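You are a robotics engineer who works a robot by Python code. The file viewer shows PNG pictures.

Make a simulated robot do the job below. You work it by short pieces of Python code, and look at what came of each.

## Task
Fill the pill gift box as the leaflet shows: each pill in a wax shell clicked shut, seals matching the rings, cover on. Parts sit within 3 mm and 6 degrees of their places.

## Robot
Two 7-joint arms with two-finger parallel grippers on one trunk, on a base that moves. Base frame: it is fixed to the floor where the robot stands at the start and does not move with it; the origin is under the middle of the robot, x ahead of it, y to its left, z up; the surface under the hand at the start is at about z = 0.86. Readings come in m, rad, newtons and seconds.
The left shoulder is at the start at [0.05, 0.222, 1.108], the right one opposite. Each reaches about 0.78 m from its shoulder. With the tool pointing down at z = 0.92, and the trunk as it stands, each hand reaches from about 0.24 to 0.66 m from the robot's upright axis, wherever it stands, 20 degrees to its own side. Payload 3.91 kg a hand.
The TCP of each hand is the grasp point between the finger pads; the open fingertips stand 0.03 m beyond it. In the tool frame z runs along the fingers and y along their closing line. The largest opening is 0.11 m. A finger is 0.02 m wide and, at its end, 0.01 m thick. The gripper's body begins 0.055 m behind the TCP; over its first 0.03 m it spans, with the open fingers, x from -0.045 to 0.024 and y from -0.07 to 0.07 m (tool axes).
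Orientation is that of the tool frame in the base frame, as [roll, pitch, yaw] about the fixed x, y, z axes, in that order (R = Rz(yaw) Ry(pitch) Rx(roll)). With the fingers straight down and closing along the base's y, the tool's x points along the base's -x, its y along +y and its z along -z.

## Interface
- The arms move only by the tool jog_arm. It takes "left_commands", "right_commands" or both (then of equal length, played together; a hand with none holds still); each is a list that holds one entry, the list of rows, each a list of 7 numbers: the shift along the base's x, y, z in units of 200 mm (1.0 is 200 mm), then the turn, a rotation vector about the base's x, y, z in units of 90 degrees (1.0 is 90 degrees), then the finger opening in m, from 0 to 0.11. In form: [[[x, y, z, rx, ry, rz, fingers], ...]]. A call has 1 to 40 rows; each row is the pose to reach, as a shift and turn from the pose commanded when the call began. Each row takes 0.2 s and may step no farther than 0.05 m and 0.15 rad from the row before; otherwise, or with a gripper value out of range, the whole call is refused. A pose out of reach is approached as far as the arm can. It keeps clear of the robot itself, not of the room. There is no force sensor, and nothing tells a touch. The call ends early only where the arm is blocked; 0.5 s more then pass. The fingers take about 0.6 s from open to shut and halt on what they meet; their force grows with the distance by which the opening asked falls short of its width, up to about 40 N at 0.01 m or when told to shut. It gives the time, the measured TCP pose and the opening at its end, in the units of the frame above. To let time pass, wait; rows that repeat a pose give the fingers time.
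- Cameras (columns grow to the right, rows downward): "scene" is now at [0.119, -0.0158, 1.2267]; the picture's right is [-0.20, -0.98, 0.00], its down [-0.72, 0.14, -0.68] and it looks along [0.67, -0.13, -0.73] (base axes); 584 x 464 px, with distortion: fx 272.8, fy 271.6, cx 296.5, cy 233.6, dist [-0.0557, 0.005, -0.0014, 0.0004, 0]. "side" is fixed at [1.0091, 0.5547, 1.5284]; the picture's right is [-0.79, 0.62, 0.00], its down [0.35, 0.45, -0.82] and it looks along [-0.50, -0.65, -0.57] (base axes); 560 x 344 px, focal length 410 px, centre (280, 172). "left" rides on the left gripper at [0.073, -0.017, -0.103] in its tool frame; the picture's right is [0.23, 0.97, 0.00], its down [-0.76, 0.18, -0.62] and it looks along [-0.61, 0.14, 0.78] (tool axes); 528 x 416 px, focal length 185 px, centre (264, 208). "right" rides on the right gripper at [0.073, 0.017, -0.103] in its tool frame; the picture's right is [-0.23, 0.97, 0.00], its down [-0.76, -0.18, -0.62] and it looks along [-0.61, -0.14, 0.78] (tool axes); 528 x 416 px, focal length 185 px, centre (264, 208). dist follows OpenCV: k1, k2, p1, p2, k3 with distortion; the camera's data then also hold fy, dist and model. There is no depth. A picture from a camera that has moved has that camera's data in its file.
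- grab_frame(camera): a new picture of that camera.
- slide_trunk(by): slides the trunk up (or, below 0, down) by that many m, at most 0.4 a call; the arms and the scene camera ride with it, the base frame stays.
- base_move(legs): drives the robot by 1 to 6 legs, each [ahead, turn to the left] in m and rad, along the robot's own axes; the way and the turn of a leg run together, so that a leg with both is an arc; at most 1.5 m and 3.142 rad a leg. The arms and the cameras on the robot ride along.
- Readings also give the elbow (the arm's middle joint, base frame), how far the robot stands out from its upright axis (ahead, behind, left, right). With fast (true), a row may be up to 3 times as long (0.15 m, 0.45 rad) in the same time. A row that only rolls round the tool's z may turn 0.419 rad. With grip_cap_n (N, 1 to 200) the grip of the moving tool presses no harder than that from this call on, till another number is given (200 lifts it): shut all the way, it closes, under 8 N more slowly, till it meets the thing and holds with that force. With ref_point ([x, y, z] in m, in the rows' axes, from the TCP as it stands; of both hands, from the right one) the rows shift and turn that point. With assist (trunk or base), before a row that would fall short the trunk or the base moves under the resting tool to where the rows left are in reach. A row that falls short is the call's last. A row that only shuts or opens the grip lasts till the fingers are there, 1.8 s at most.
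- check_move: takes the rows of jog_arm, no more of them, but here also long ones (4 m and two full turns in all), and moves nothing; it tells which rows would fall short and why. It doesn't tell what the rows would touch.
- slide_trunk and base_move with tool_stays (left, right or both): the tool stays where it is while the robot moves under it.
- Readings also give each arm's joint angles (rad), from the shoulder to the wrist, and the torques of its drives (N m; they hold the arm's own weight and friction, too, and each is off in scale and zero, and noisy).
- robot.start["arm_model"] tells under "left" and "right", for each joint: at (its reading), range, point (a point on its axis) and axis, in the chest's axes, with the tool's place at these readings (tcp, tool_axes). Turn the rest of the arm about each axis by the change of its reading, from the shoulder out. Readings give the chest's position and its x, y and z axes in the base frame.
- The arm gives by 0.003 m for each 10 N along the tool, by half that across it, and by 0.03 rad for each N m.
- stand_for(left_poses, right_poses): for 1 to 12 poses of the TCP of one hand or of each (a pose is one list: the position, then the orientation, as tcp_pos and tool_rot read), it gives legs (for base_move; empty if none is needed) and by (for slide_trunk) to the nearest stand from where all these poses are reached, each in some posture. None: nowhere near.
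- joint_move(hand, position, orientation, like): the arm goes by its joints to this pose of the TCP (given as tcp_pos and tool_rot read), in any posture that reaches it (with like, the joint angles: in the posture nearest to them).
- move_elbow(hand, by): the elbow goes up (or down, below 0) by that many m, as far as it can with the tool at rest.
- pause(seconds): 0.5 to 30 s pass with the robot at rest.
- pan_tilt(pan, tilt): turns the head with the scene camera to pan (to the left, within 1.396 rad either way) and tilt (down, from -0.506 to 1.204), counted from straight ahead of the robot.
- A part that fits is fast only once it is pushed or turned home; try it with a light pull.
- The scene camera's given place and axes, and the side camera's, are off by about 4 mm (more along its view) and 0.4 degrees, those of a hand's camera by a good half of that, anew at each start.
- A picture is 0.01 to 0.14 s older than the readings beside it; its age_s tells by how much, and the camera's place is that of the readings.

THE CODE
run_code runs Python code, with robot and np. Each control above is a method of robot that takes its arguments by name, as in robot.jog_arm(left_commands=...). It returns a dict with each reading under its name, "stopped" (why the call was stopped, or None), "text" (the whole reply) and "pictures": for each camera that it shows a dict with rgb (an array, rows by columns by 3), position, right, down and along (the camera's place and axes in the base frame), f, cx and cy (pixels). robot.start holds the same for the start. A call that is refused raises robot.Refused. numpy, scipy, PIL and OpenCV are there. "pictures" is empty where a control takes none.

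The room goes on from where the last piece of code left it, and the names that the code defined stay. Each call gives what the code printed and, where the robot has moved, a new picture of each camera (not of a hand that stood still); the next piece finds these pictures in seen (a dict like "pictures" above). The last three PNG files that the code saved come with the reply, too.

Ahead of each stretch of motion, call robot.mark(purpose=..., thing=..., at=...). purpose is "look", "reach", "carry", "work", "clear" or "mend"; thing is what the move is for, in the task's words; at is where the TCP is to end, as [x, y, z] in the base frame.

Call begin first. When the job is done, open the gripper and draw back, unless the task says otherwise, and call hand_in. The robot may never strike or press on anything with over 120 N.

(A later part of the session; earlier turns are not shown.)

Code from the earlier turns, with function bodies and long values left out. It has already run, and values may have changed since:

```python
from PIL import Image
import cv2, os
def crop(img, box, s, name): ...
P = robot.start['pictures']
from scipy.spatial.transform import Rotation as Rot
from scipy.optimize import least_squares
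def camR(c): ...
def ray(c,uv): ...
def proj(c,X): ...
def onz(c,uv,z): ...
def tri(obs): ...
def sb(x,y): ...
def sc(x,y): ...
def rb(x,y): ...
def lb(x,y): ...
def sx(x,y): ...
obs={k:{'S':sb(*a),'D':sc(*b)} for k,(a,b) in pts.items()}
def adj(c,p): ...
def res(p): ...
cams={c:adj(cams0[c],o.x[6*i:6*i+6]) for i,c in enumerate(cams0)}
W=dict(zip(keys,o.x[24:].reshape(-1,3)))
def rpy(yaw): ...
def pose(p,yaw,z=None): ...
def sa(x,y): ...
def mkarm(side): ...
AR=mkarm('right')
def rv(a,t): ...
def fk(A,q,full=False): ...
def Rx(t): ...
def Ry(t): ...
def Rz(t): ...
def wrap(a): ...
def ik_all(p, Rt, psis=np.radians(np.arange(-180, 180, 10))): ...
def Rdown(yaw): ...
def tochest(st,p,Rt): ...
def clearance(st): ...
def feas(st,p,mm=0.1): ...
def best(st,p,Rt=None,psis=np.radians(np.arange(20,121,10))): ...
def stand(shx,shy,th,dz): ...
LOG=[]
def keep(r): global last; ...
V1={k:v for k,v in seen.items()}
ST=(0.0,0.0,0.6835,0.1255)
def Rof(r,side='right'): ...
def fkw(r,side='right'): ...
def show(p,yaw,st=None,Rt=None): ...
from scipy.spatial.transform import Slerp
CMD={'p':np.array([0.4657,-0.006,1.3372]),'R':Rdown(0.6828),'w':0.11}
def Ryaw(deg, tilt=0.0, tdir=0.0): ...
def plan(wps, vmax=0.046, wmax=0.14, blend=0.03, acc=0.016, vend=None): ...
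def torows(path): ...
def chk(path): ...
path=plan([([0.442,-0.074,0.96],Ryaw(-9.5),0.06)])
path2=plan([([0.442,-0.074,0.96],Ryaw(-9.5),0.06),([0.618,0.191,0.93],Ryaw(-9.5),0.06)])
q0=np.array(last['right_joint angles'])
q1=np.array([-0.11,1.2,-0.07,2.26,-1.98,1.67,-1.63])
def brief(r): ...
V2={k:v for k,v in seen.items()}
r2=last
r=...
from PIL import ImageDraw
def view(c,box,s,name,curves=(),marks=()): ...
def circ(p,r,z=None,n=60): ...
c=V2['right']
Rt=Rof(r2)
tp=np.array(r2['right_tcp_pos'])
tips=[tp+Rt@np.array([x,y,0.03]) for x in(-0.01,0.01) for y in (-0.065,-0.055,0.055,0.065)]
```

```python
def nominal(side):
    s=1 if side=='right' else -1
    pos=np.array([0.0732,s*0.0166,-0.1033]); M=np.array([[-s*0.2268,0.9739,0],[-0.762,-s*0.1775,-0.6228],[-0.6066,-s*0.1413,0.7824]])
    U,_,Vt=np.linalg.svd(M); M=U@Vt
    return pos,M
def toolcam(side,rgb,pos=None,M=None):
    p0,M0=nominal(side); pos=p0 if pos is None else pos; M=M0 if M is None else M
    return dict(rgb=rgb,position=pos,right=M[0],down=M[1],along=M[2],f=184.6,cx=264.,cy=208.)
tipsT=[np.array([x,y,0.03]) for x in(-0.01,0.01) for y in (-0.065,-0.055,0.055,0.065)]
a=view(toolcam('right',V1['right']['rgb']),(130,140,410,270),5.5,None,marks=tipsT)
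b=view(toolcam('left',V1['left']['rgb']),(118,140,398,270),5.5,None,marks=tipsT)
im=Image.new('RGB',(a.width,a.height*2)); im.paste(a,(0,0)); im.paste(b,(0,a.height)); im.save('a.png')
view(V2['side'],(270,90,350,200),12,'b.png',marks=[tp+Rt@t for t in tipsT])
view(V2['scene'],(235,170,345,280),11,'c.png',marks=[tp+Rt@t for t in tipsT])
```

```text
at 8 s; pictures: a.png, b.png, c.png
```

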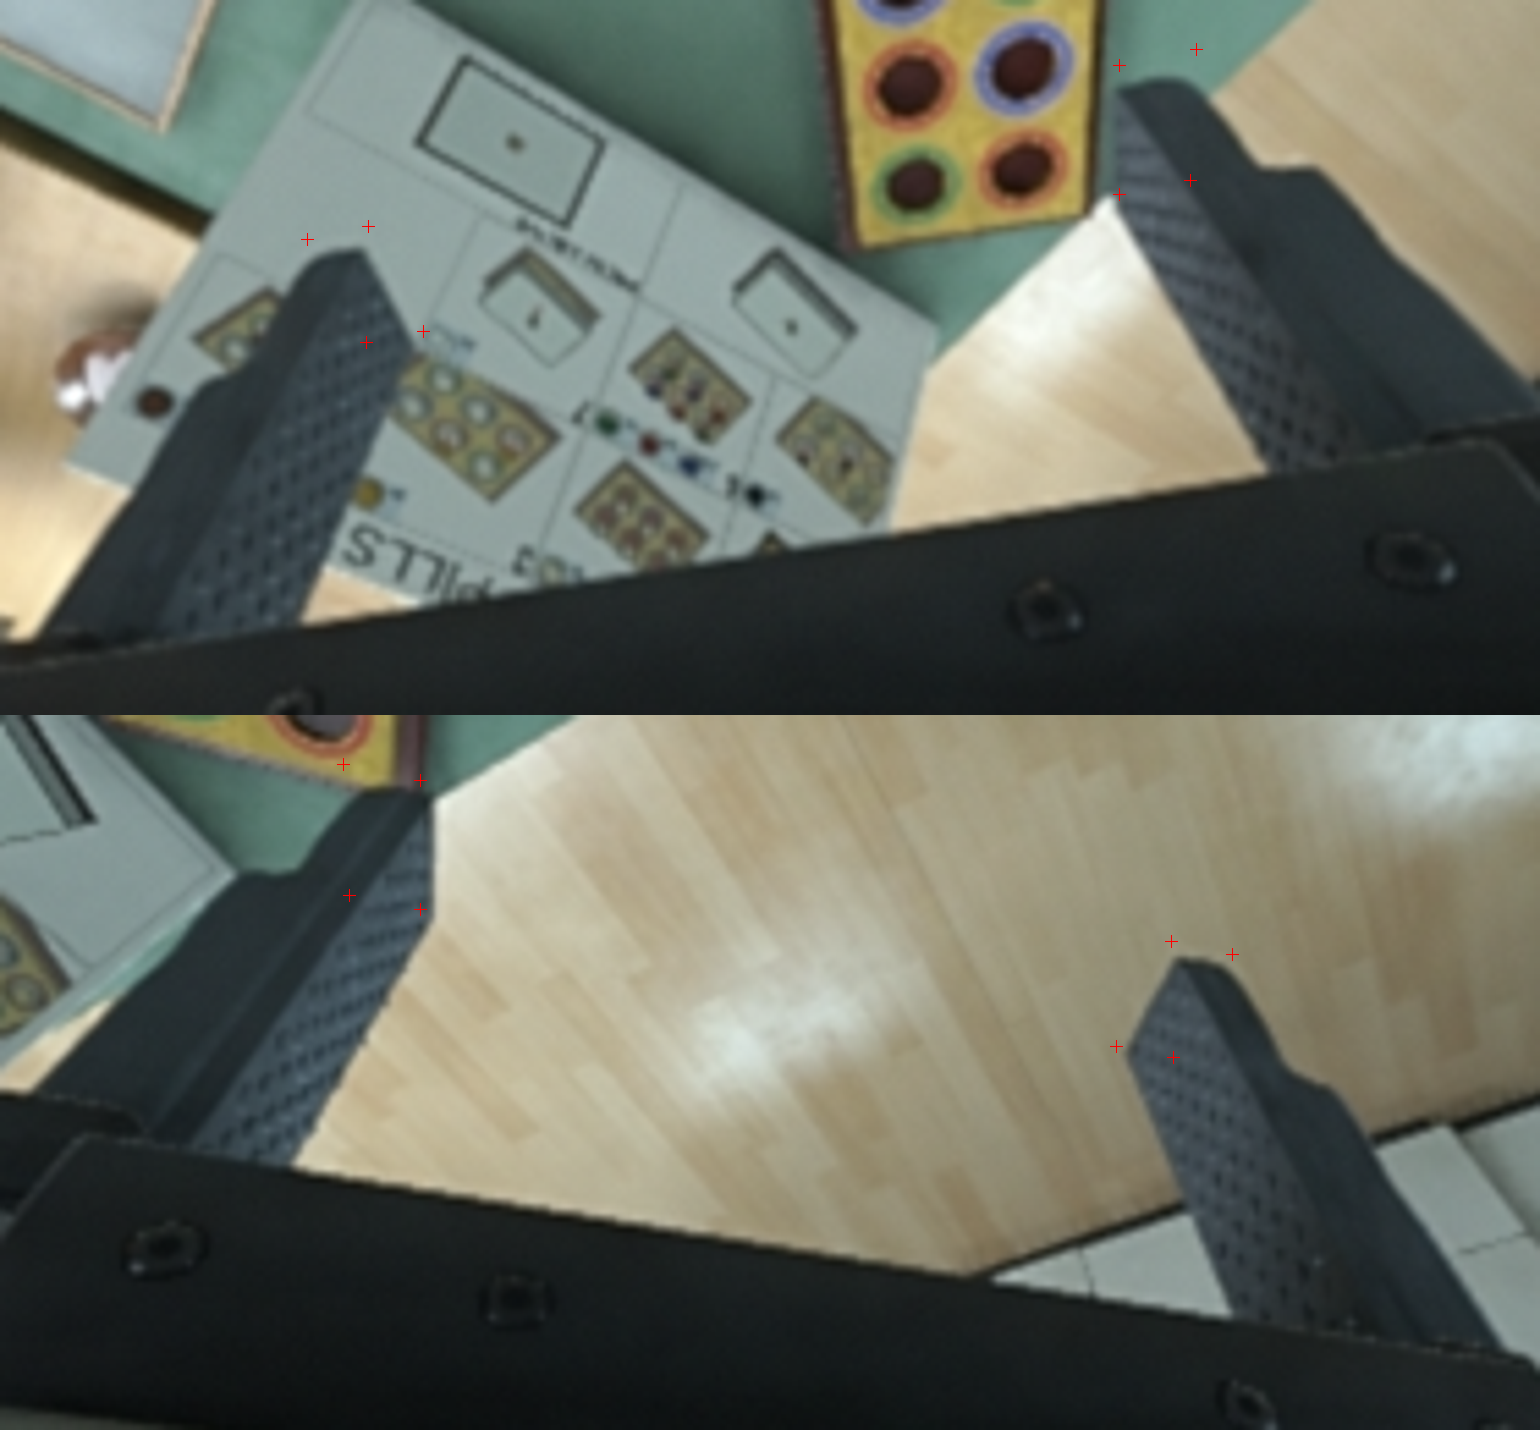

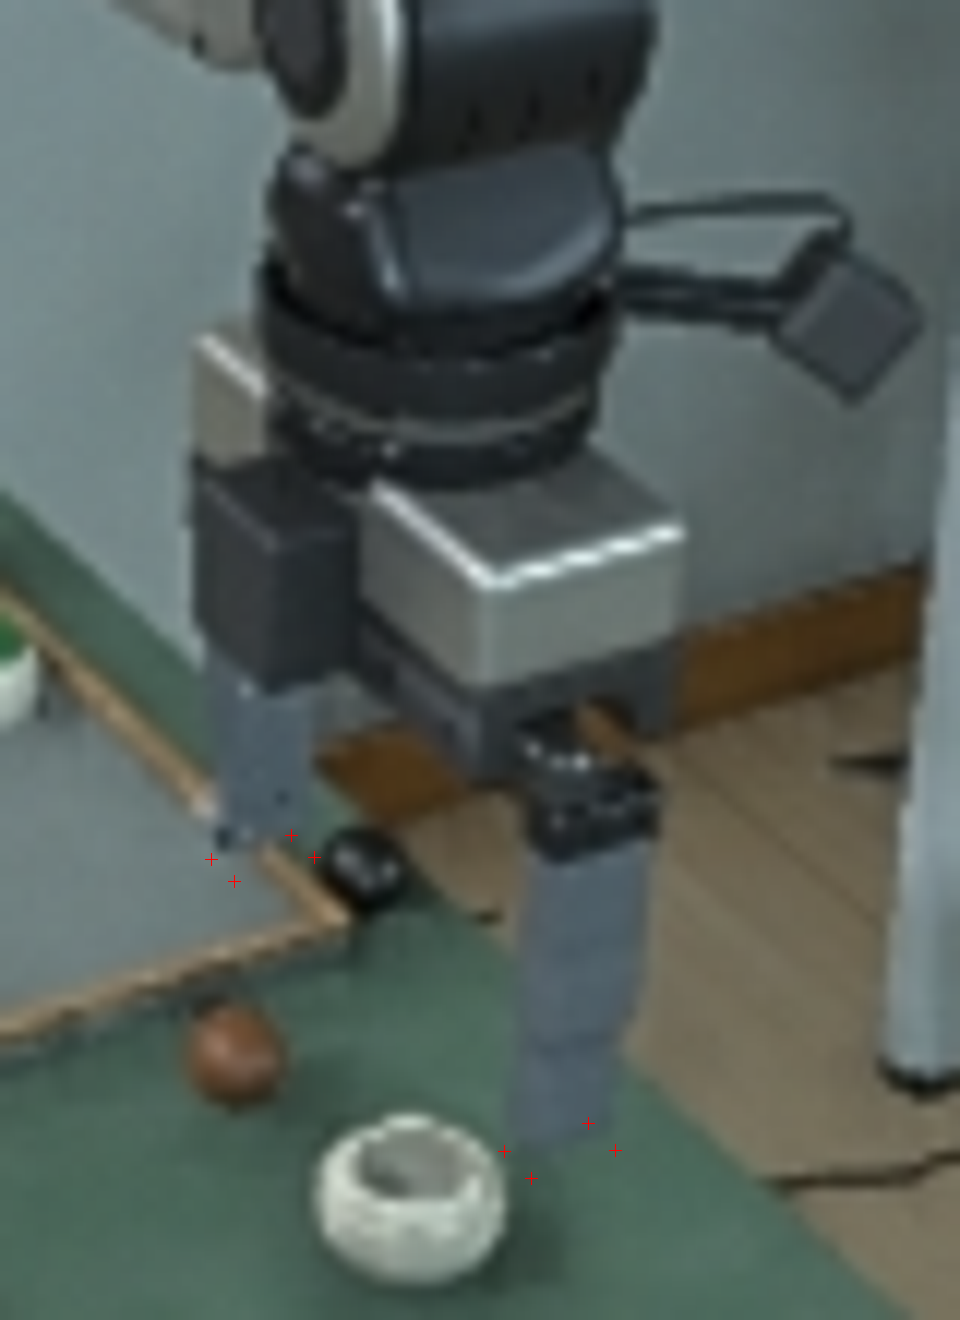

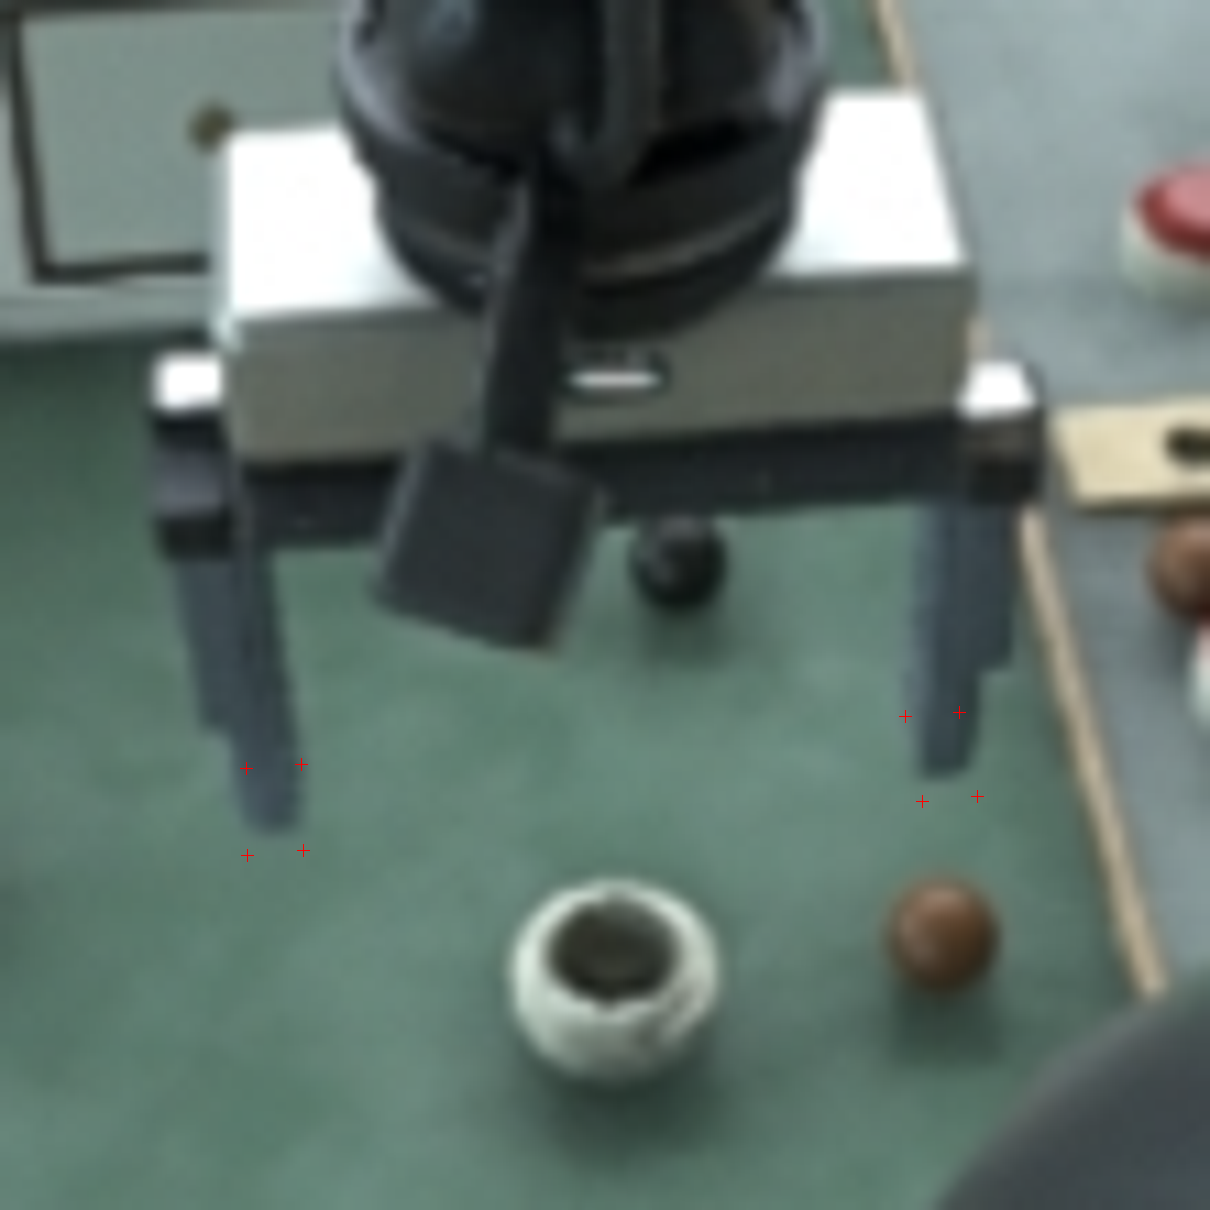

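```python
from scipy.ndimage import map_coordinates, gaussian_filter1d
def samp(c,X):
    uv=proj(c,X.reshape(-1,3))-0.5; im=c['rgb'].astype(float)
    out=np.stack([map_coordinates(im[...,k],[uv[:,1],uv[:,0]],order=1,mode='constant',cval=np.nan) for k in range(3)],-1)
    return out.reshape(X.shape[:-1]+(3,))
def fitring(c,p0,r,dr=0.003,sphere=False,feat=None,angs=None,fixr=False,it=3,minq=0.25,mask=None):
    p=np.array(p0,float); cp=np.array(c['position'])
    for k in range(it):
        if sphere:
            n=(p-cp)/np.linalg.norm(p-cp); e1=np.cross(n,c['down']); e1/=np.linalg.norm(e1); e2=np.cross(n,e1)
        else: e1=np.array([1.,0,0]); e2=np.array([0,1.,0])
        t=np.radians(np.arange(0,360,5) if angs is None else angs); rr=np.linspace(r-dr,r+dr,41)
        dirs=np.cos(t)[:,None]*e1+np.sin(t)[:,None]*e2
        X=p+dirs[:,None,:]*rr[None,:,None]; I=samp(c,X)
        px=np.linalg.norm(p-cp)/c['f']; sg=max(0.5,0.4*px/(rr[1]-rr[0]))
        G=gaussian_filter1d(I,sg,axis=1,order=1,mode='nearest')
        g=np.linalg.norm(G,axis=2) if feat is None else np.maximum(G@np.array(feat,float),0)
        ok=~np.isnan(g).any(1); g=np.nan_to_num(g); j=g.argmax(1); pk=g.max(1)
        ok&=(j>1)&(j<39)
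        if mask is not None: ok&=mask(X[np.arange(len(t)),j])
        if ok.sum()<8: return None
        ok&=pk>minq*np.median(pk[ok])
        wv=np.maximum(g-0.6*pk[:,None],0)*(np.abs(np.arange(41)[None]-j[:,None])<=max(3,3*sg)); re=(wv*rr).sum(1)/np.maximum(wv.sum(1),1e-9)
        Q=np.c_[re*np.cos(t),re*np.sin(t)][ok]
        f=lambda a: (np.linalg.norm(Q-a[:2],axis=1)-(r if fixr else a[2]))*1000
        o=least_squares(f,[0,0,r],loss='cauchy',f_scale=0.25*px*1000,x_scale=1e-3)
        E=p+Q[:,:1]*e1+Q[:,1:]*e2
        p=p+o.x[0]*e1+o.x[1]*e2
        if not fixr: r=o.x[2]
    return dict(p=p,r=r,n=int(ok.sum()),mad=float(np.median(np.abs(o.fun))),uv=proj(c,p)[0],E=E)
PICS={'S0':cams['S'],'D0':cams['D'],'L0':cams['L'],'R0':cams['R'],'S1':V1['scene'],'L1':V1['left'],'R1':V1['right'],'R2':V2['right'],'S2':V2['scene'],'D2':V2['side']}
HOLES=['gA','rA','bA','rB','bB','gB']; PILLS=['black1','black2','brown1','brown2','gold1','gold2']
FT={}
for pn,c in PICS.items():
    for k in HOLES:
        uv=proj(c,W[k])[0]
        if not(0<uv[0]<c['rgb'].shape[1] and 0<uv[1]<c['rgb'].shape[0]): continue
        f=fitring(c,W[k],0.019,dr=0.005,feat=(1,1,0),it=4)
        if f: 
            g=fitring(c,f['p'],0.0255,dr=0.003,feat={'g':(1,0,-0.5),'r':(0,1,0),'b':(0.5,0.5,-1)}[k[0]])
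            print(pn,k,f['p'][:2],round(f['r'],4),f['n'],round(f['mad'],2),'|',g and (g['p'][:2],round(g['r'],4),g['n'],round(g['mad'],2)))
            FT[pn,k]=(f,g)
```

```text
S0 gA [0.6179 0.1912] 0.0195 72 0.21 | (array([0.6188, 0.1915]), np.float64(0.0277), 72, 0.12)
S0 rA [0.5657 0.1539] 0.0195 72 0.2 | (array([0.5661, 0.1541]), np.float64(0.0275), 72, 0.19)
S0 bA [0.5128 0.1165] 0.0196 58 0.16 | (array([0.5138, 0.1166]), np.float64(0.0281), 72, 0.15)
S0 rB [0.5809 0.2439] 0.0194 72 0.31 | (array([0.5813, 0.2443]), np.float64(0.0275), 72, 0.25)
S0 bB [0.5283 0.2065] 0.0196 72 0.24 | (array([0.5291, 0.2069]), np.float64(0.0281), 72, 0.18)
S0 gB [0.4757 0.1689] 0.0198 71 0.26 | (array([0.4763, 0.1694]), np.float64(0.0277), 72, 0.14)
D0 gA [0.6181 0.1911] 0.0195 72 0.25 | (array([0.6179, 0.1909]), np.float64(0.0274), 72, 0.12)
D0 rA [0.5656 0.1537] 0.0194 72 0.26 | (array([0.5654, 0.1535]), np.float64(0.0273), 72, 0.24)
D0 bA [0.5133 0.1163] 0.019 72 0.27 | (array([0.5129, 0.1161]), np.float64(0.028), 72, 0.13)
D0 rB [0.5807 0.2437] 0.0196 72 0.25 | (array([0.5806, 0.2435]), np.float64(0.0273), 72, 0.15)
D0 bB [0.5284 0.2063] 0.0192 72 0.28 | (array([0.5281, 0.2061]), np.float64(0.0279), 72, 0.13)
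D0 gB [0.4762 0.169 ] 0.0193 72 0.28 | (array([0.4759, 0.1688]), np.float64(0.0274), 72, 0.17)
L0 gA [0.6188 0.1913] 0.0194 72 0.23 | (array([0.6193, 0.1916]), np.float64(0.0275), 72, 0.12)
L0 rA [0.5663 0.1541] 0.0191 72 0.16 | (array([0.5669, 0.1544]), np.float64(0.0275), 72, 0.19)
L0 bA [0.5138 0.1168] 0.0191 72 0.15 | (array([0.5143, 0.117 ]), np.float64(0.028), 72, 0.04)
L0 rB [0.5816 0.2441] 0.0188 56 0.35 | (array([0.5819, 0.2443]), np.float64(0.0275), 56, 0.17)
L0 bB [0.5291 0.2066] 0.0189 72 0.19 | (array([0.5294, 0.207 ]), np.float64(0.0281), 72, 0.09)
L0 gB [0.4765 0.1693] 0.0192 72 0.12 | (array([0.4767, 0.1696]), np.float64(0.0275), 72, 0.08)
R0 gA [0.6188 0.1899] 0.0188 72 0.23 | (array([0.6193, 0.1903]), np.float64(0.0272), 72, 0.18)
R0 rA [0.5665 0.1529] 0.0188 72 0.27 | (array([0.5674, 0.1536]), np.float64(0.0275), 72, 0.14)
R0 bA [0.5144 0.116 ] 0.0187 72 0.3 | (array([0.5147, 0.1164]), np.float64(0.028), 72, 0.1)
R0 rB [0.5819 0.2423] 0.0189 72 0.34 | (array([0.5826, 0.2434]), np.float64(0.0273), 72, 0.2)
R0 bB [0.5294 0.2055] 0.0187 72 0.23 | (array([0.53  , 0.2061]), np.float64(0.0279), 72, 0.12)
R0 gB [0.4769 0.1683] 0.019 72 0.24 | (array([0.4775, 0.1688]), np.float64(0.0275), 72, 0.13)
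S1 gA [0.622  0.1895] 0.0195 72 0.36 | (array([0.6224, 0.1898]), np.float64(0.0275), 72, 0.15)
S1 rA [0.5691 0.1524] 0.0193 60 0.3 | (array([0.5699, 0.1523]), np.float64(0.0276), 72, 0.22)
S1 bA [0.5129 0.1131] 0.0234 72 0.86 | (array([0.5169, 0.1147]), np.float64(0.0278), 72, 0.1)
S1 rB [0.5843 0.2418] 0.0191 72 0.17 | (array([0.5846, 0.242 ]), np.float64(0.0275), 72, 0.15)
S1 bB [0.5318 0.2044] 0.0193 58 0.23 | (array([0.5324, 0.2046]), np.float64(0.028), 72, 0.15)
S1 gB [0.4794 0.1669] 0.0194 58 0.16 | (array([0.4799, 0.1671]), np.float64(0.0276), 72, 0.1)
L1 gA [0.612  0.1919] 0.0222 72 0.66 | (array([0.6151, 0.1903]), np.float64(0.0273), 72, 0.11)
L1 rA [0.5629 0.1533] 0.0192 72 0.13 | (array([0.5632, 0.1532]), np.float64(0.0274), 72, 0.14)
L1 bA [0.5104 0.1163] 0.0192 72 0.17 | (array([0.5108, 0.116 ]), np.float64(0.0279), 72, 0.1)
L1 rB [0.5782 0.243 ] 0.0191 72 0.26 | (array([0.5785, 0.243 ]), np.float64(0.0275), 72, 0.13)
L1 bB [0.5256 0.206 ] 0.0189 72 0.27 | (array([0.526 , 0.2059]), np.float64(0.0279), 72, 0.09)
L1 gB [0.4731 0.1689] 0.0192 72 0.12 | (array([0.4736, 0.1686]), np.float64(0.0275), 72, 0.1)
R1 gA [0.6177 0.1911] 0.0185 72 0.31 | (array([0.6179, 0.1914]), np.float64(0.0267), 72, 0.14)
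R1 rA [0.5653 0.1541] 0.0185 72 0.23 | (array([0.5654, 0.1539]), np.float64(0.0271), 72, 0.19)
R1 bA [0.5125 0.1168] 0.0183 72 0.21 | (array([0.5127, 0.1169]), np.float64(0.028), 72, 0.06)
R1 rB [0.5804 0.2438] 0.0182 72 0.19 | (array([0.5805, 0.2441]), np.float64(0.0267), 72, 0.19)
R1 bB [0.5281 0.2064] 0.0179 72 0.28 | (array([0.5282, 0.2068]), np.float64(0.0279), 72, 0.07)
R1 gB [0.4752 0.169 ] 0.0183 72 0.29 | (array([0.4752, 0.1697]), np.float64(0.0274), 72, 0.11)
R2 gA [0.6224 0.1927] 0.0196 47 0.16 | (array([0.6228, 0.194 ]), np.float64(0.0282), 45, 0.05)
R2 rA [0.569  0.1553] 0.0201 72 0.22 | (array([0.5693, 0.1556]), np.float64(0.0279), 65, 0.08)
R2 bA [0.5157 0.1175] 0.0202 72 0.16 | (array([0.5161, 0.1177]), np.float64(0.0283), 72, 0.07)
S2 gA [0.6215 0.1896] 0.0196 72 0.33 | (array([0.6225, 0.1897]), np.float64(0.0275), 72, 0.09)
S2 rA [0.5692 0.1522] 0.0194 59 0.35 | (array([0.57  , 0.1524]), np.float64(0.0276), 72, 0.24)
S2 bA [0.5131 0.113 ] 0.0232 72 0.79 | (array([0.5171, 0.1148]), np.float64(0.0278), 72, 0.11)
S2 rB [0.5843 0.2418] 0.0193 72 0.22 | (array([0.5848, 0.2421]), np.float64(0.0274), 72, 0.14)
S2 bB [0.5284 0.2018] 0.0232 72 0.76 | (array([0.5319, 0.2043]), np.float64(0.0279), 72, 0.13)
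S2 gB [0.4796 0.1669] 0.0194 61 0.23 | (array([0.48 , 0.167]), np.float64(0.0275), 72, 0.11)
D2 gA [0.616  0.1912] 0.0191 72 0.65 | (array([0.6108, 0.1861]), np.float64(0.0264), 52, 0.17)
D2 rA [0.5634 0.1536] 0.0186 72 0.64 | (array([0.5599, 0.1504]), np.float64(0.0239), 70, 0.72)
D2 bA [0.5102 0.1162] 0.0183 72 0.62 | (array([0.5044, 0.1105]), np.float64(0.0279), 64, 0.12)
D2 rB [0.5791 0.2431] 0.0191 72 0.56 | (array([0.576 , 0.2394]), np.float64(0.0237), 70, 0.64)
D2 bB [0.5263 0.2057] 0.0185 72 0.68 | (array([0.5197, 0.201 ]), np.float64(0.0278), 72, 0.08)
D2 gB [0.4734 0.1682] 0.0181 72 0.76 | (array([0.467 , 0.1635]), np.float64(0.0266), 48, 0.17)
at 8 s; pictures: none, as the robot has not moved
```

```python
OB={}  # (pic,key)->(uv,sigma)
for (pn,k),(f,g) in FT.items():
    if pn in('D2','S2') or g is None or g['n']<60: continue
    OB[pn,k]=(g['uv'],0.15)
def tryfit(pn,k,r,dr,**kw):
    c=PICS[pn]; uv=proj(c,W[k])[0]
    if not(5<uv[0]<c['rgb'].shape[1]-5 and 5<uv[1]<c['rgb'].shape[0]-5): return
    return fitring(c,W[k],r,dr=dr,**kw)
vis={'S0':PILLS,'D0':PILLS,'L0':['black1','brown1','gold1','brown2'],'R0':['brown1','black2','gold1'],'R1':['black1','brown1','gold1','gold2'],'R2':['black1','brown1','black2'],'S1':['black1','brown1']}
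tiles=[]
for pn,ks in vis.items():
    for k in ks:
        f=tryfit(pn,k,0.0105,0.0055,sphere=True,it=4)
        if f:
            print(pn,k,round(f['r'],4),f['n'],round(f['mad'],2),np.round(f['uv']-proj(PICS[pn],W[k])[0],2))
            u,v=f['uv']; bx=(int(u)-16,int(v)-16,int(u)+16,int(v)+16); tiles.append(view(PICS[pn],bx,6,None,curves=[f['E']],marks=[f['p']]))
            OB[pn,k]=(f['uv'],0.25)
def sheet(tiles,n,name):
    w=max(t.width for t in tiles);h=max(t.height for t in tiles); im=Image.new('RGB',(w*n,h*((len(tiles)+n-1)//n)))
    for i,t in enumerate(tiles): im.paste(t,(w*(i%n),h*(i//n)))
    im.save(name)
sheet(tiles,7,'a.png')
```

```text
S0 black1 0.0114 72 0.22 [-0.    0.36]
S0 black2 0.0114 72 0.31 [0.07 0.21]
S0 brown1 0.0116 72 0.26 [0.02 0.6 ]
S0 brown2 0.0126 71 1.21 [-0.02 -0.83]
S0 gold1 0.011 72 0.51 [0.18 0.72]
S0 gold2 0.0081 64 0.38 [ 0.11 -0.28]
D0 black1 0.0112 72 0.26 [0.09 0.11]
D0 black2 0.0107 72 0.65 [0.05 0.57]
D0 brown1 0.0116 72 0.48 [0.18 0.38]
D0 brown2 0.0114 72 0.3 [-0.01  0.17]
D0 gold1 0.008 72 0.31 [ 0.28 -0.96]
D0 gold2 0.0084 72 0.33 [ 0.26 -0.91]
L0 black1 0.0113 72 0.18 [0.15 0.38]
L0 brown1 0.0093 72 0.5 [-0.95 -1.04]
L0 gold1 0.0088 72 0.38 [-1.74 -0.12]
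L0 brown2 0.0115 72 0.19 [0.23 0.15]
R0 brown1 0.0081 72 0.8 [-1.55 -0.31]
R0 black2 0.0116 72 0.34 [0.54 0.97]
R0 gold1 0.0097 72 0.4 [-0.28  0.01]
R1 black1 0.0117 72 0.35 [ 0.35 -0.25]
R1 brown1 0.0104 72 0.33 [ 0.02 -1.23]
R1 gold1 0.0091 72 0.3 [-1.12 -1.92]
R1 gold2 0.0096 72 0.51 [-0.97 -1.65]
R2 black1 0.0114 72 0.11 [-1.06  1.56]
R2 brown1 0.0115 72 0.17 [-1.96  1.34]
R2 black2 0.0117 72 0.66 [-2.04  2.92]
S1 black1 0.0113 72 0.19 [-0.41 -1.15]
S1 brown1 0.0115 72 0.36 [-0.52 -1.2 ]
at 8 s; pictures: a.png
```

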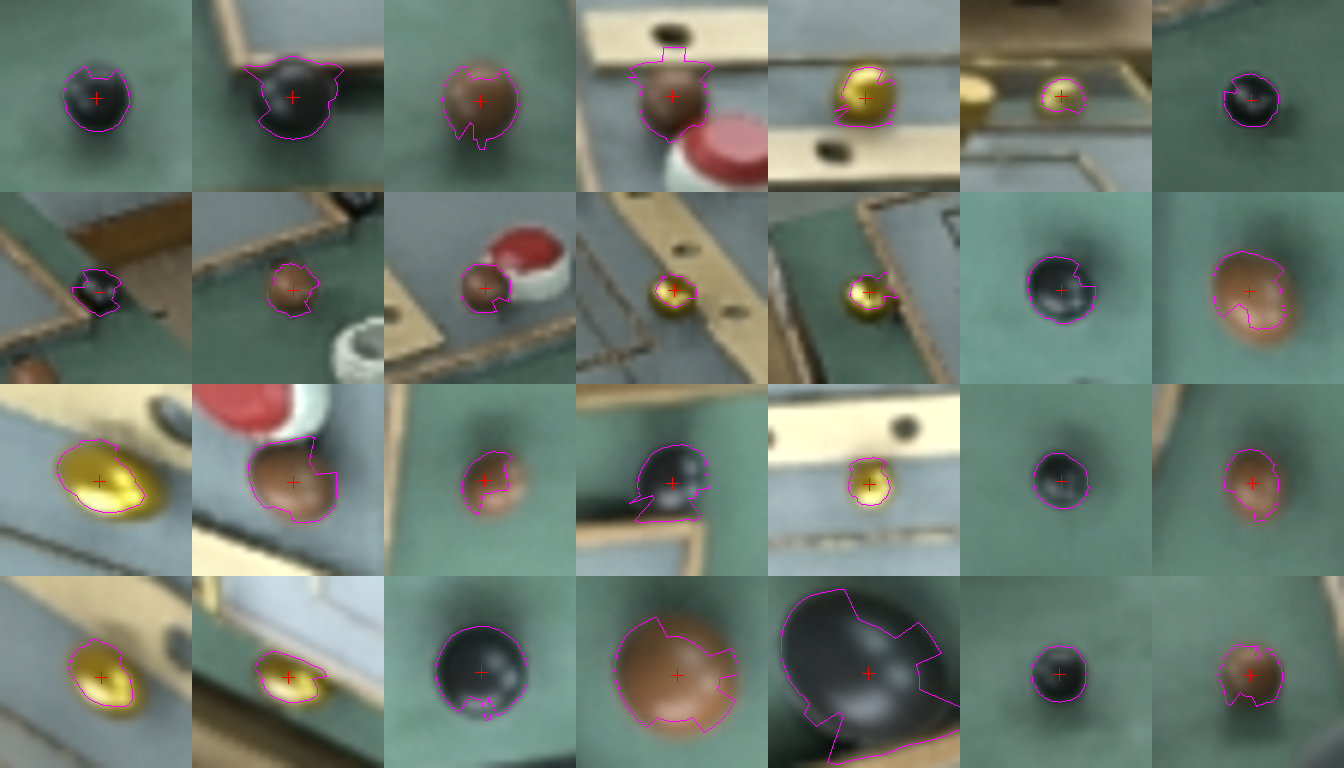

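```python
PF={'bla':(-0.3,1,0.3),'bro':(-1,0.7,0.3),'gol':(-0.7,-0.2,0.9)}
tiles=[]
for pn,ks in vis.items():
    for k in ks:
        f=tryfit(pn,k,0.0115,0.0045,sphere=True,it=4,feat=PF[k[:3]],fixr=True)
        if f:
            u,v=f['uv']; bx=(int(u)-16,int(v)-16,int(u)+16,int(v)+16); tiles.append(view(PICS[pn],bx,6,None,curves=[f['E']],marks=[f['p']]))
            OB[pn,k]=(f['uv'],0.25 if f['mad']<0.4 else 0.5)
sheet(tiles,7,'a.png')
# strip holes and cover corners from the hand-picked list
for k in obs:
    if k[0]=='h' or k[:2]=='cv' or k[0]=='y' or k=='knob' or k[:2]=='sh' or k[:3] in('red','gre','blu'):
        for c,uv in obs[k].items(): OB[c+'0',k]=(np.array(uv),0.25 if k[0]=='h' else 0.5)
def c7(x,y): return np.array([x/7,95+y/7])
OB['R2','h0']=(np.array([160+233/6.5,110+889/6.5]),0.3); OB['R2','h3']=(c7(655,1183),0.3); OB['R2','h4']=(c7(443,1217),0.3)
OB['R2','sh1']=(np.array([235+546/20,120+620/20]),0.3)
def avgpose(r,c,side):
    p0,M0=nominal(side); Rc=camR(c).T@M0; pc=np.array(c['position'])-Rc@p0
    pf,Rf=fkw(r,side)
    Rm=Rot.from_matrix([Rc,Rof(r,side),Rf]).mean().as_matrix()
    return (pc+np.array(r[side+'_tcp_pos'])+pf)/3,Rm
def handcam(side,pose,rgb,m):
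    p0,M0=nominal(side); M=M0@Rot.from_rotvec(m[3:]).as_matrix().T; p,Rt=pose
    Mw=M@Rt.T
    return dict(rgb=rgb,position=p+Rt@(p0+m[:3]),right=Mw[0],down=Mw[1],along=Mw[2],f=184.6,cx=264.,cy=208.)
RAW={'S0':('S',P['scene']),'S1':('S',V1['scene']),'D0':('D',P['side']),
     'L0':('left',avgpose(robot.start,P['left'],'left'),P['left']['rgb']),'L1':('left',avgpose(LOG[2],V1['left'],'left'),V1['left']['rgb']),
     'R0':('right',avgpose(robot.start,P['right'],'right'),P['right']['rgb']),'R1':('right',avgpose(LOG[2],V1['right'],'right'),V1['right']['rgb']),'R2':('right',avgpose(r2,V2['right'],'right'),V2['right']['rgb'])}
TIP={'right':[((-1,1),(130+362/5.5,140+247/5.5)),((-1,-1),(130+413/5.5,140+347/5.5)),((1,1),(130+1117/5.5,140+90/5.5)),((1,-1),(130+1116/5.5,140+208/5.5))],
     'left':[((-1,1),(118+433/5.5,140+(797-715)/5.5)),((-1,-1),(118+433/5.5,140+(917-715)/5.5)),((1,1),(118+1178/5.5,140+(957-715)/5.5)),((1,-1),(118+1127/5.5,140+(1055-715)/5.5))]}
def mkcam(pn,mounts,d):
    e=RAW[pn]
    if e[0] in 'SD':
        c=e[1]; M=camR(c); m=mounts[e[0]]
        return adj(c,np.r_[M.T@m[:3],M.T@m[3:]]+d)
    return handcam(e[0],(e[1][0]+d[:3],Rot.from_rotvec(d[3:]).as_matrix()@e[1][1]),e[2],mounts[e[0]])
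from scipy.sparse import lil_matrix
def runBA():
    global MOUNT,CAMS,W2,FING
    pns=list(RAW); ks=sorted({k for (pn,k) in OB if pn in RAW}); mn=['S','D','left','right']
    by={pn:[(ks.index(k),uv,s) for (q,k),(uv,s) in OB.items() if q==pn] for pn in pns}
    n0=24+6*len(pns)
    def f(x):
        mounts={m:x[6*i:6*i+6] for i,m in enumerate(mn)}; X=x[n0+3:].reshape(-1,3); r=[]
        for i,pn in enumerate(pns):
            d=x[24+6*i:30+6*i]; c=mkcam(pn,mounts,d); b=by[pn]
            r.append(((proj(c,X[[e[0] for e in b]])-np.array([e[1] for e in b]))/np.array([e[2] for e in b])[:,None]).ravel())
            r.append(d/np.array([5e-4]*3+[8e-4]*3)*(100 if pn=='D0' else 1))
        for m in mn: r.append(mounts[m]/np.array([0.003]*3+[0.005]*3 if m in 'SD' else [0.0016]*3+[0.003]*3))
        zt,hw,xo=x[n0:n0+3]
        for s in('left','right'):
            c=handcam(s,(np.zeros(3),np.eye(3)),None,mounts[s])
            r.append(((proj(c,[[xo+b*hw,a*0.055,zt] for (a,b),_ in TIP[s]])-np.array([u for _,u in TIP[s]]))/0.35).ravel())
        r.append([xo/0.0003])
        return np.concatenate(r)
    x0=np.r_[np.zeros(n0),0.027,0.009,0,np.array([W[k] for k in ks]).ravel()]
    o=least_squares(f,x0,loss='soft_l1',x_scale=1e-3)
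    x=o.x; MOUNT={m:x[6*i:6*i+6] for i,m in enumerate(mn)}; CAMS={pn:mkcam(pn,MOUNT,x[24+6*i:30+6*i]) for i,pn in enumerate(pns)}
    W2=dict(zip(ks,x[n0+3:].reshape(-1,3))); FING=x[n0:n0+3]
    sd=np.sqrt(np.diag(np.linalg.inv(o.jac.T@o.jac)))
    print('rms',o.fun.std()); 
    for i,m in enumerate(mn): print(m,np.round(MOUNT[m]*1000,1),'sd',np.round(sd[6*i:6*i+6]*1000,1))
    for i,pn in enumerate(pns): print(pn,np.round(x[24+6*i:30+6*i]*1000,1))
    print('finger z,hw,xo',FING,sd[n0:n0+3])
runBA()
for k in W2: print(k,W2[k],np.round((W2[k]-W[k])*1000,1))
```

```text
rms 0.4855397263998981
S [-0.5 -1.  -5.6 -7.5  2.3  1.1] sd [1.  1.5 1.2 2.4 1.7 1.4]
D [ 0.   0.6  6.2 -5.8 -0.2  0.3] sd [1.9 2.2 2.3 2.  1.8 2.2]
left [ 1.4 -1.9 -0.9  0.9 -2.4 -2. ] sd [0.5 0.3 1.3 1.4 1.9 1.4]
right [ 1.3  1.2  1.1  0.9 -0.6 -2. ] sd [0.4 0.3 1.3 1.2 1.5 1.3]
S0 [-0.2 -0.   0.   0.1  0.3 -0.2]
S1 [ 0.2  0.   0.1 -0.1 -0.2  0.1]
D0 [-0. -0. -0.  0. -0. -0.]
L0 [-0.1 -0.2  0.2 -0.3  0.1  0. ]
L1 [ 0.1  0.3 -0.1  0.4 -0.   0.1]
R0 [-0.1 -0.   0.1  0.1 -0.   0.3]
R1 [ 0.2 -0.4 -0.2 -0.3 -0.1  0.1]
R2 [ 0.   0.3 -0.   0.  -0.1 -0.2]
finger z,hw,xo [ 0.0282  0.0094 -0.0001] [0.0014 0.0001 0.0003]
bA [0.5107 0.1154 0.8834] [-2.2 -0.9  3.1]
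bB [0.5258 0.2048 0.8834] [-2.3 -1.7  3. ]
black1 [ 0.5483 -0.1164  0.8692] [-2.7  0.7  2.4]
black2 [ 0.3626 -0.1805  0.8692] [-0.5  0.9  2.4]
blue1 [ 0.5547 -0.5547  0.8809] [-3.   3.5  2.8]
blue2 [ 0.4354 -0.566   0.8803] [-2.   3.3  3. ]
brown1 [ 0.4344 -0.1396  0.8695] [-2.1  0.8  2.6]
brown2 [ 0.5099 -0.2245  0.8746] [-2.3  0.7  1.6]
cvBBL [ 0.7457 -0.3391  0.8652] [-4.1  1.8  2.3]
cvBBR [ 0.7144 -0.5438  0.865 ] [-4.   3.3  2.4]
cvBFL [ 0.6057 -0.317   0.8655] [-3.3  1.8  2.7]
cvBFR [ 0.5742 -0.5203  0.8653] [-3.   3.2  2.8]
cvTBL [ 0.7471 -0.3393  0.9094] [-4.   1.7  1.9]
cvTBR [ 0.714  -0.544   0.9102] [-3.9  3.3  2.2]
cvTFL [ 0.6044 -0.3153  0.9121] [-3.6  2.1  2.7]
cvTFR [ 0.5743 -0.5201  0.9111] [-2.9  3.1  2.5]
gA [0.615  0.1896 0.8834] [-3.1 -1.5  2.8]
gB [0.4736 0.1677 0.8834] [-1.8 -1.3  2.9]
gold1 [ 0.5527 -0.397   0.8792] [-4.4  3.4  5.6]
gold2 [ 0.7547 -0.5549  0.8749] [-5.7  4.3  5.3]
green1 [ 0.4546 -0.4319  0.8809] [-2.2  2.5  2.9]
green2 [ 0.3852 -0.3117  0.8797] [-1.8  1.9  3.1]
h0 [ 0.5525 -0.241   0.8691] [-3.1  1.3  2.5]
h1 [ 0.5422 -0.3083  0.8695] [-3.   1.8  2.8]
h2 [ 0.5321 -0.3756  0.8693] [-2.8  2.2  2.8]
h3 [ 0.5219 -0.4427  0.8694] [-2.5  2.5  2.6]
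h4 [ 0.5117 -0.5108  0.8691] [-2.7  3.1  3. ]
h5 [ 0.5014 -0.5779  0.869 ] [-2.5  3.4  3. ]
knob [ 0.6603 -0.4299  0.9301] [-3.6  2.5  2.1]
rA [0.5629 0.1526 0.8834] [-2.6 -1.3  2.9]
rB [0.5779 0.242  0.8835] [-2.8 -2.   2.9]
red1 [ 0.6194 -0.271   0.8799] [-3.5  1.5  2.5]
red2 [ 0.4796 -0.2348  0.8806] [-2.6  1.3  2.8]
sh1 [ 0.439  -0.0737  0.881 ] [-3.   0.3  2.7]
sh2 [ 0.3679 -0.3722  0.8875] [-1.4  1.8  2.8]
sh3 [ 0.4718 -0.5112  0.8866] [-2.2  3.   2.8]
sh4 [ 0.3789 -0.4901  0.8863] [-1.7  2.8  3. ]
sh5 [ 0.3678 -0.5566  0.8869] [-1.6  3.2  3. ]
sh6 [ 0.3129 -0.4672  0.8807] [-1.2  2.5  3. ]
y1 [0.5027 0.0648 0.8827] [-2.8 -0.8  2.6]
y2 [0.4224 0.1756 0.883 ] [-2.2 -1.6  2.8]
y3 [0.5855 0.2918 0.8822] [-2.9 -2.2  2.2]
y4 [0.6668 0.1812 0.8827] [-3.5 -1.7  2.1]
at 8 s; pictures: a.png
```

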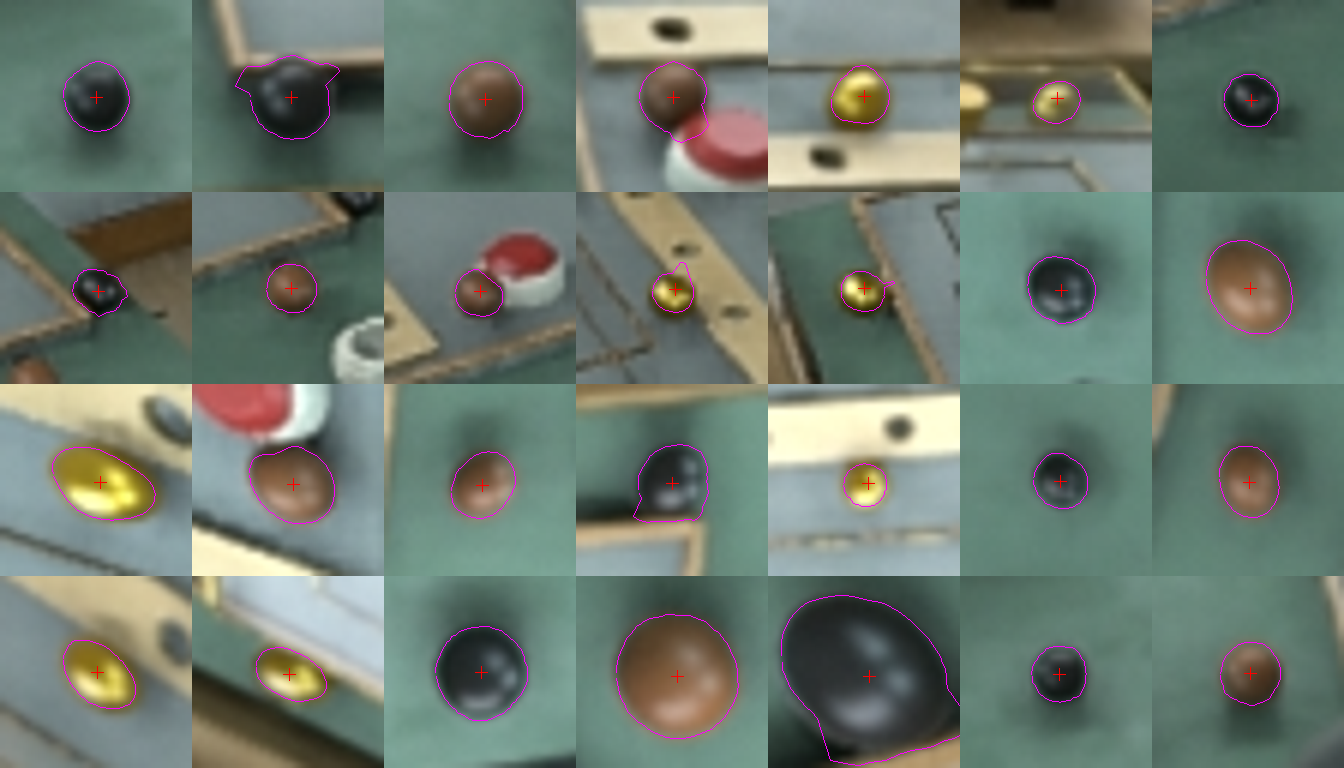

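```python
ZT=0.8578; ZTR=0.8635
tiles=[]
def tile(pn,p,half,s,curves=(),marks=()):
    c=CAMS[pn] if isinstance(pn,str) else pn; u,v=proj(c,p)[0]; return view(c,(int(u)-half,int(v)-half,int(u)+half,int(v)+half),s,None,curves=curves,marks=marks)
for pn,k,h in [('R2','sh2',30),('R2','green2',30),('R2','green1',22),('S0','sh1',16),('S0','sh2',16),('S0','sh6',16),('S0','sh3',16),('S0','green2',16),('S0','red1',16),('D0','sh1',12),('D0','red2',12),('L0','red2',20)]:
    tiles.append(tile(pn,W2[k]-[0,0,0.008],h,190/h))
sheet(tiles,4,'a.png')
```

```text
at 8 s; pictures: a.png
```

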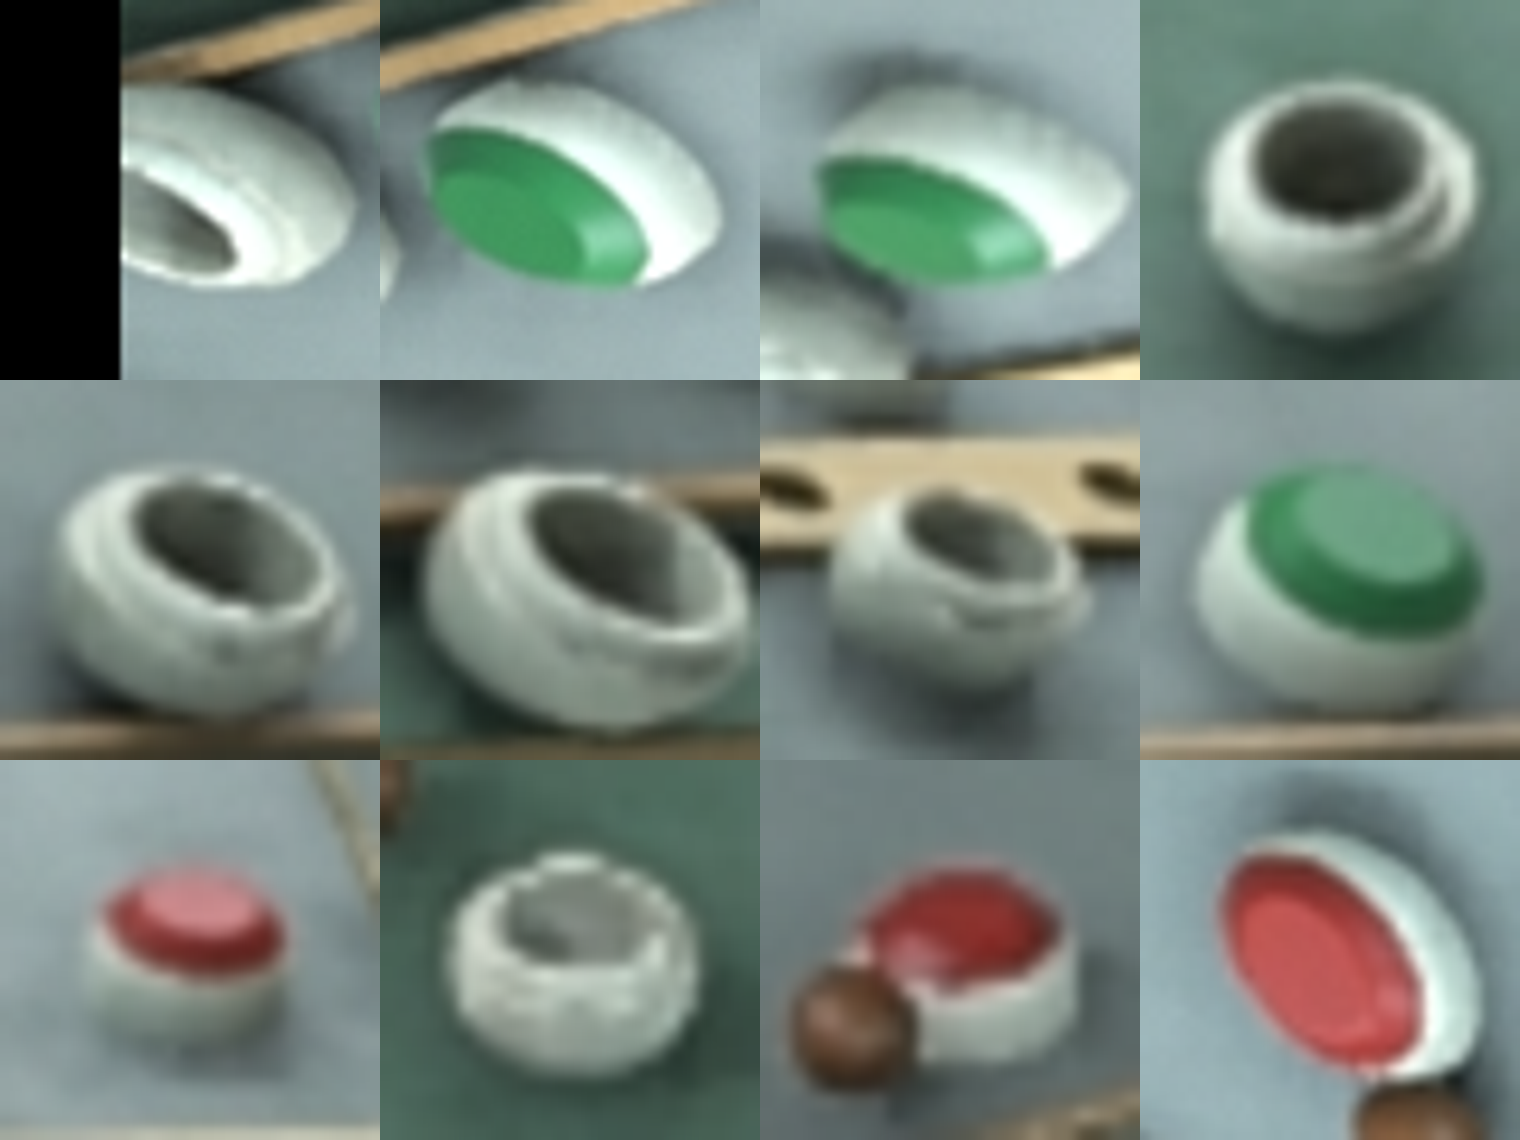

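```python
def upright(c,p,half=0.03,N=480):
    cp=np.array(c['position']); n=np.array(p)-cp; d=np.linalg.norm(n); n/=d
    rgt=np.cross(n,[0,0,1.]); rgt/=np.linalg.norm(rgt); dn=np.cross(n,rgt); f=d*(N/2)/half
    u,v=np.meshgrid(np.arange(N)+0.5,np.arange(N)+0.5)
    X=cp+n+((u-N/2)/f)[...,None]*rgt+((v-N/2)/f)[...,None]*dn
    uv=(proj(c,X.reshape(-1,3))-0.5).reshape(N,N,2).astype(np.float32)
    rgb=cv2.remap(c['rgb'],uv[...,0],uv[...,1],cv2.INTER_CUBIC)
    return dict(rgb=rgb,position=cp,right=rgt,down=dn,along=n,f=f,cx=N/2,cy=N/2)
def uptile(c,p,curves=(),half=0.03,N=380,marks=()):
    c=CAMS[c] if isinstance(c,str) else c
    return view(upright(c,p,half,N),(0,0,N,N),1,None,curves=curves,marks=marks)
SHP=[(0,0.012),(0.006,0.0175),(0.0175,0.0208),(0.0232,0.016),(0.0232,0.0135)]
CPP=[(0,0.0205),(0.012,0.0172),(0.0172,0.0115)]
tiles=[]
for pn,k in [('R2','sh1'),('R2','sh2'),('S0','sh1'),('S0','sh2'),('S0','sh4'),('D0','sh1'),('R2','green2'),('R2','green1'),('S0','green2'),('D0','red1'),('L0','red2'),('S0','blue1')]:
    z0=ZT if k in('sh1','sh6') else ZTR
    tiles.append(uptile(pn,np.r_[W2[k][:2],z0+0.012],[circ(W2[k],r,z0+z) for z,r in (SHP if k[0]=='s' else CPP)]))
sheet(tiles,4,'a.png')
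```

```text
at 8 s; pictures: a.png
```

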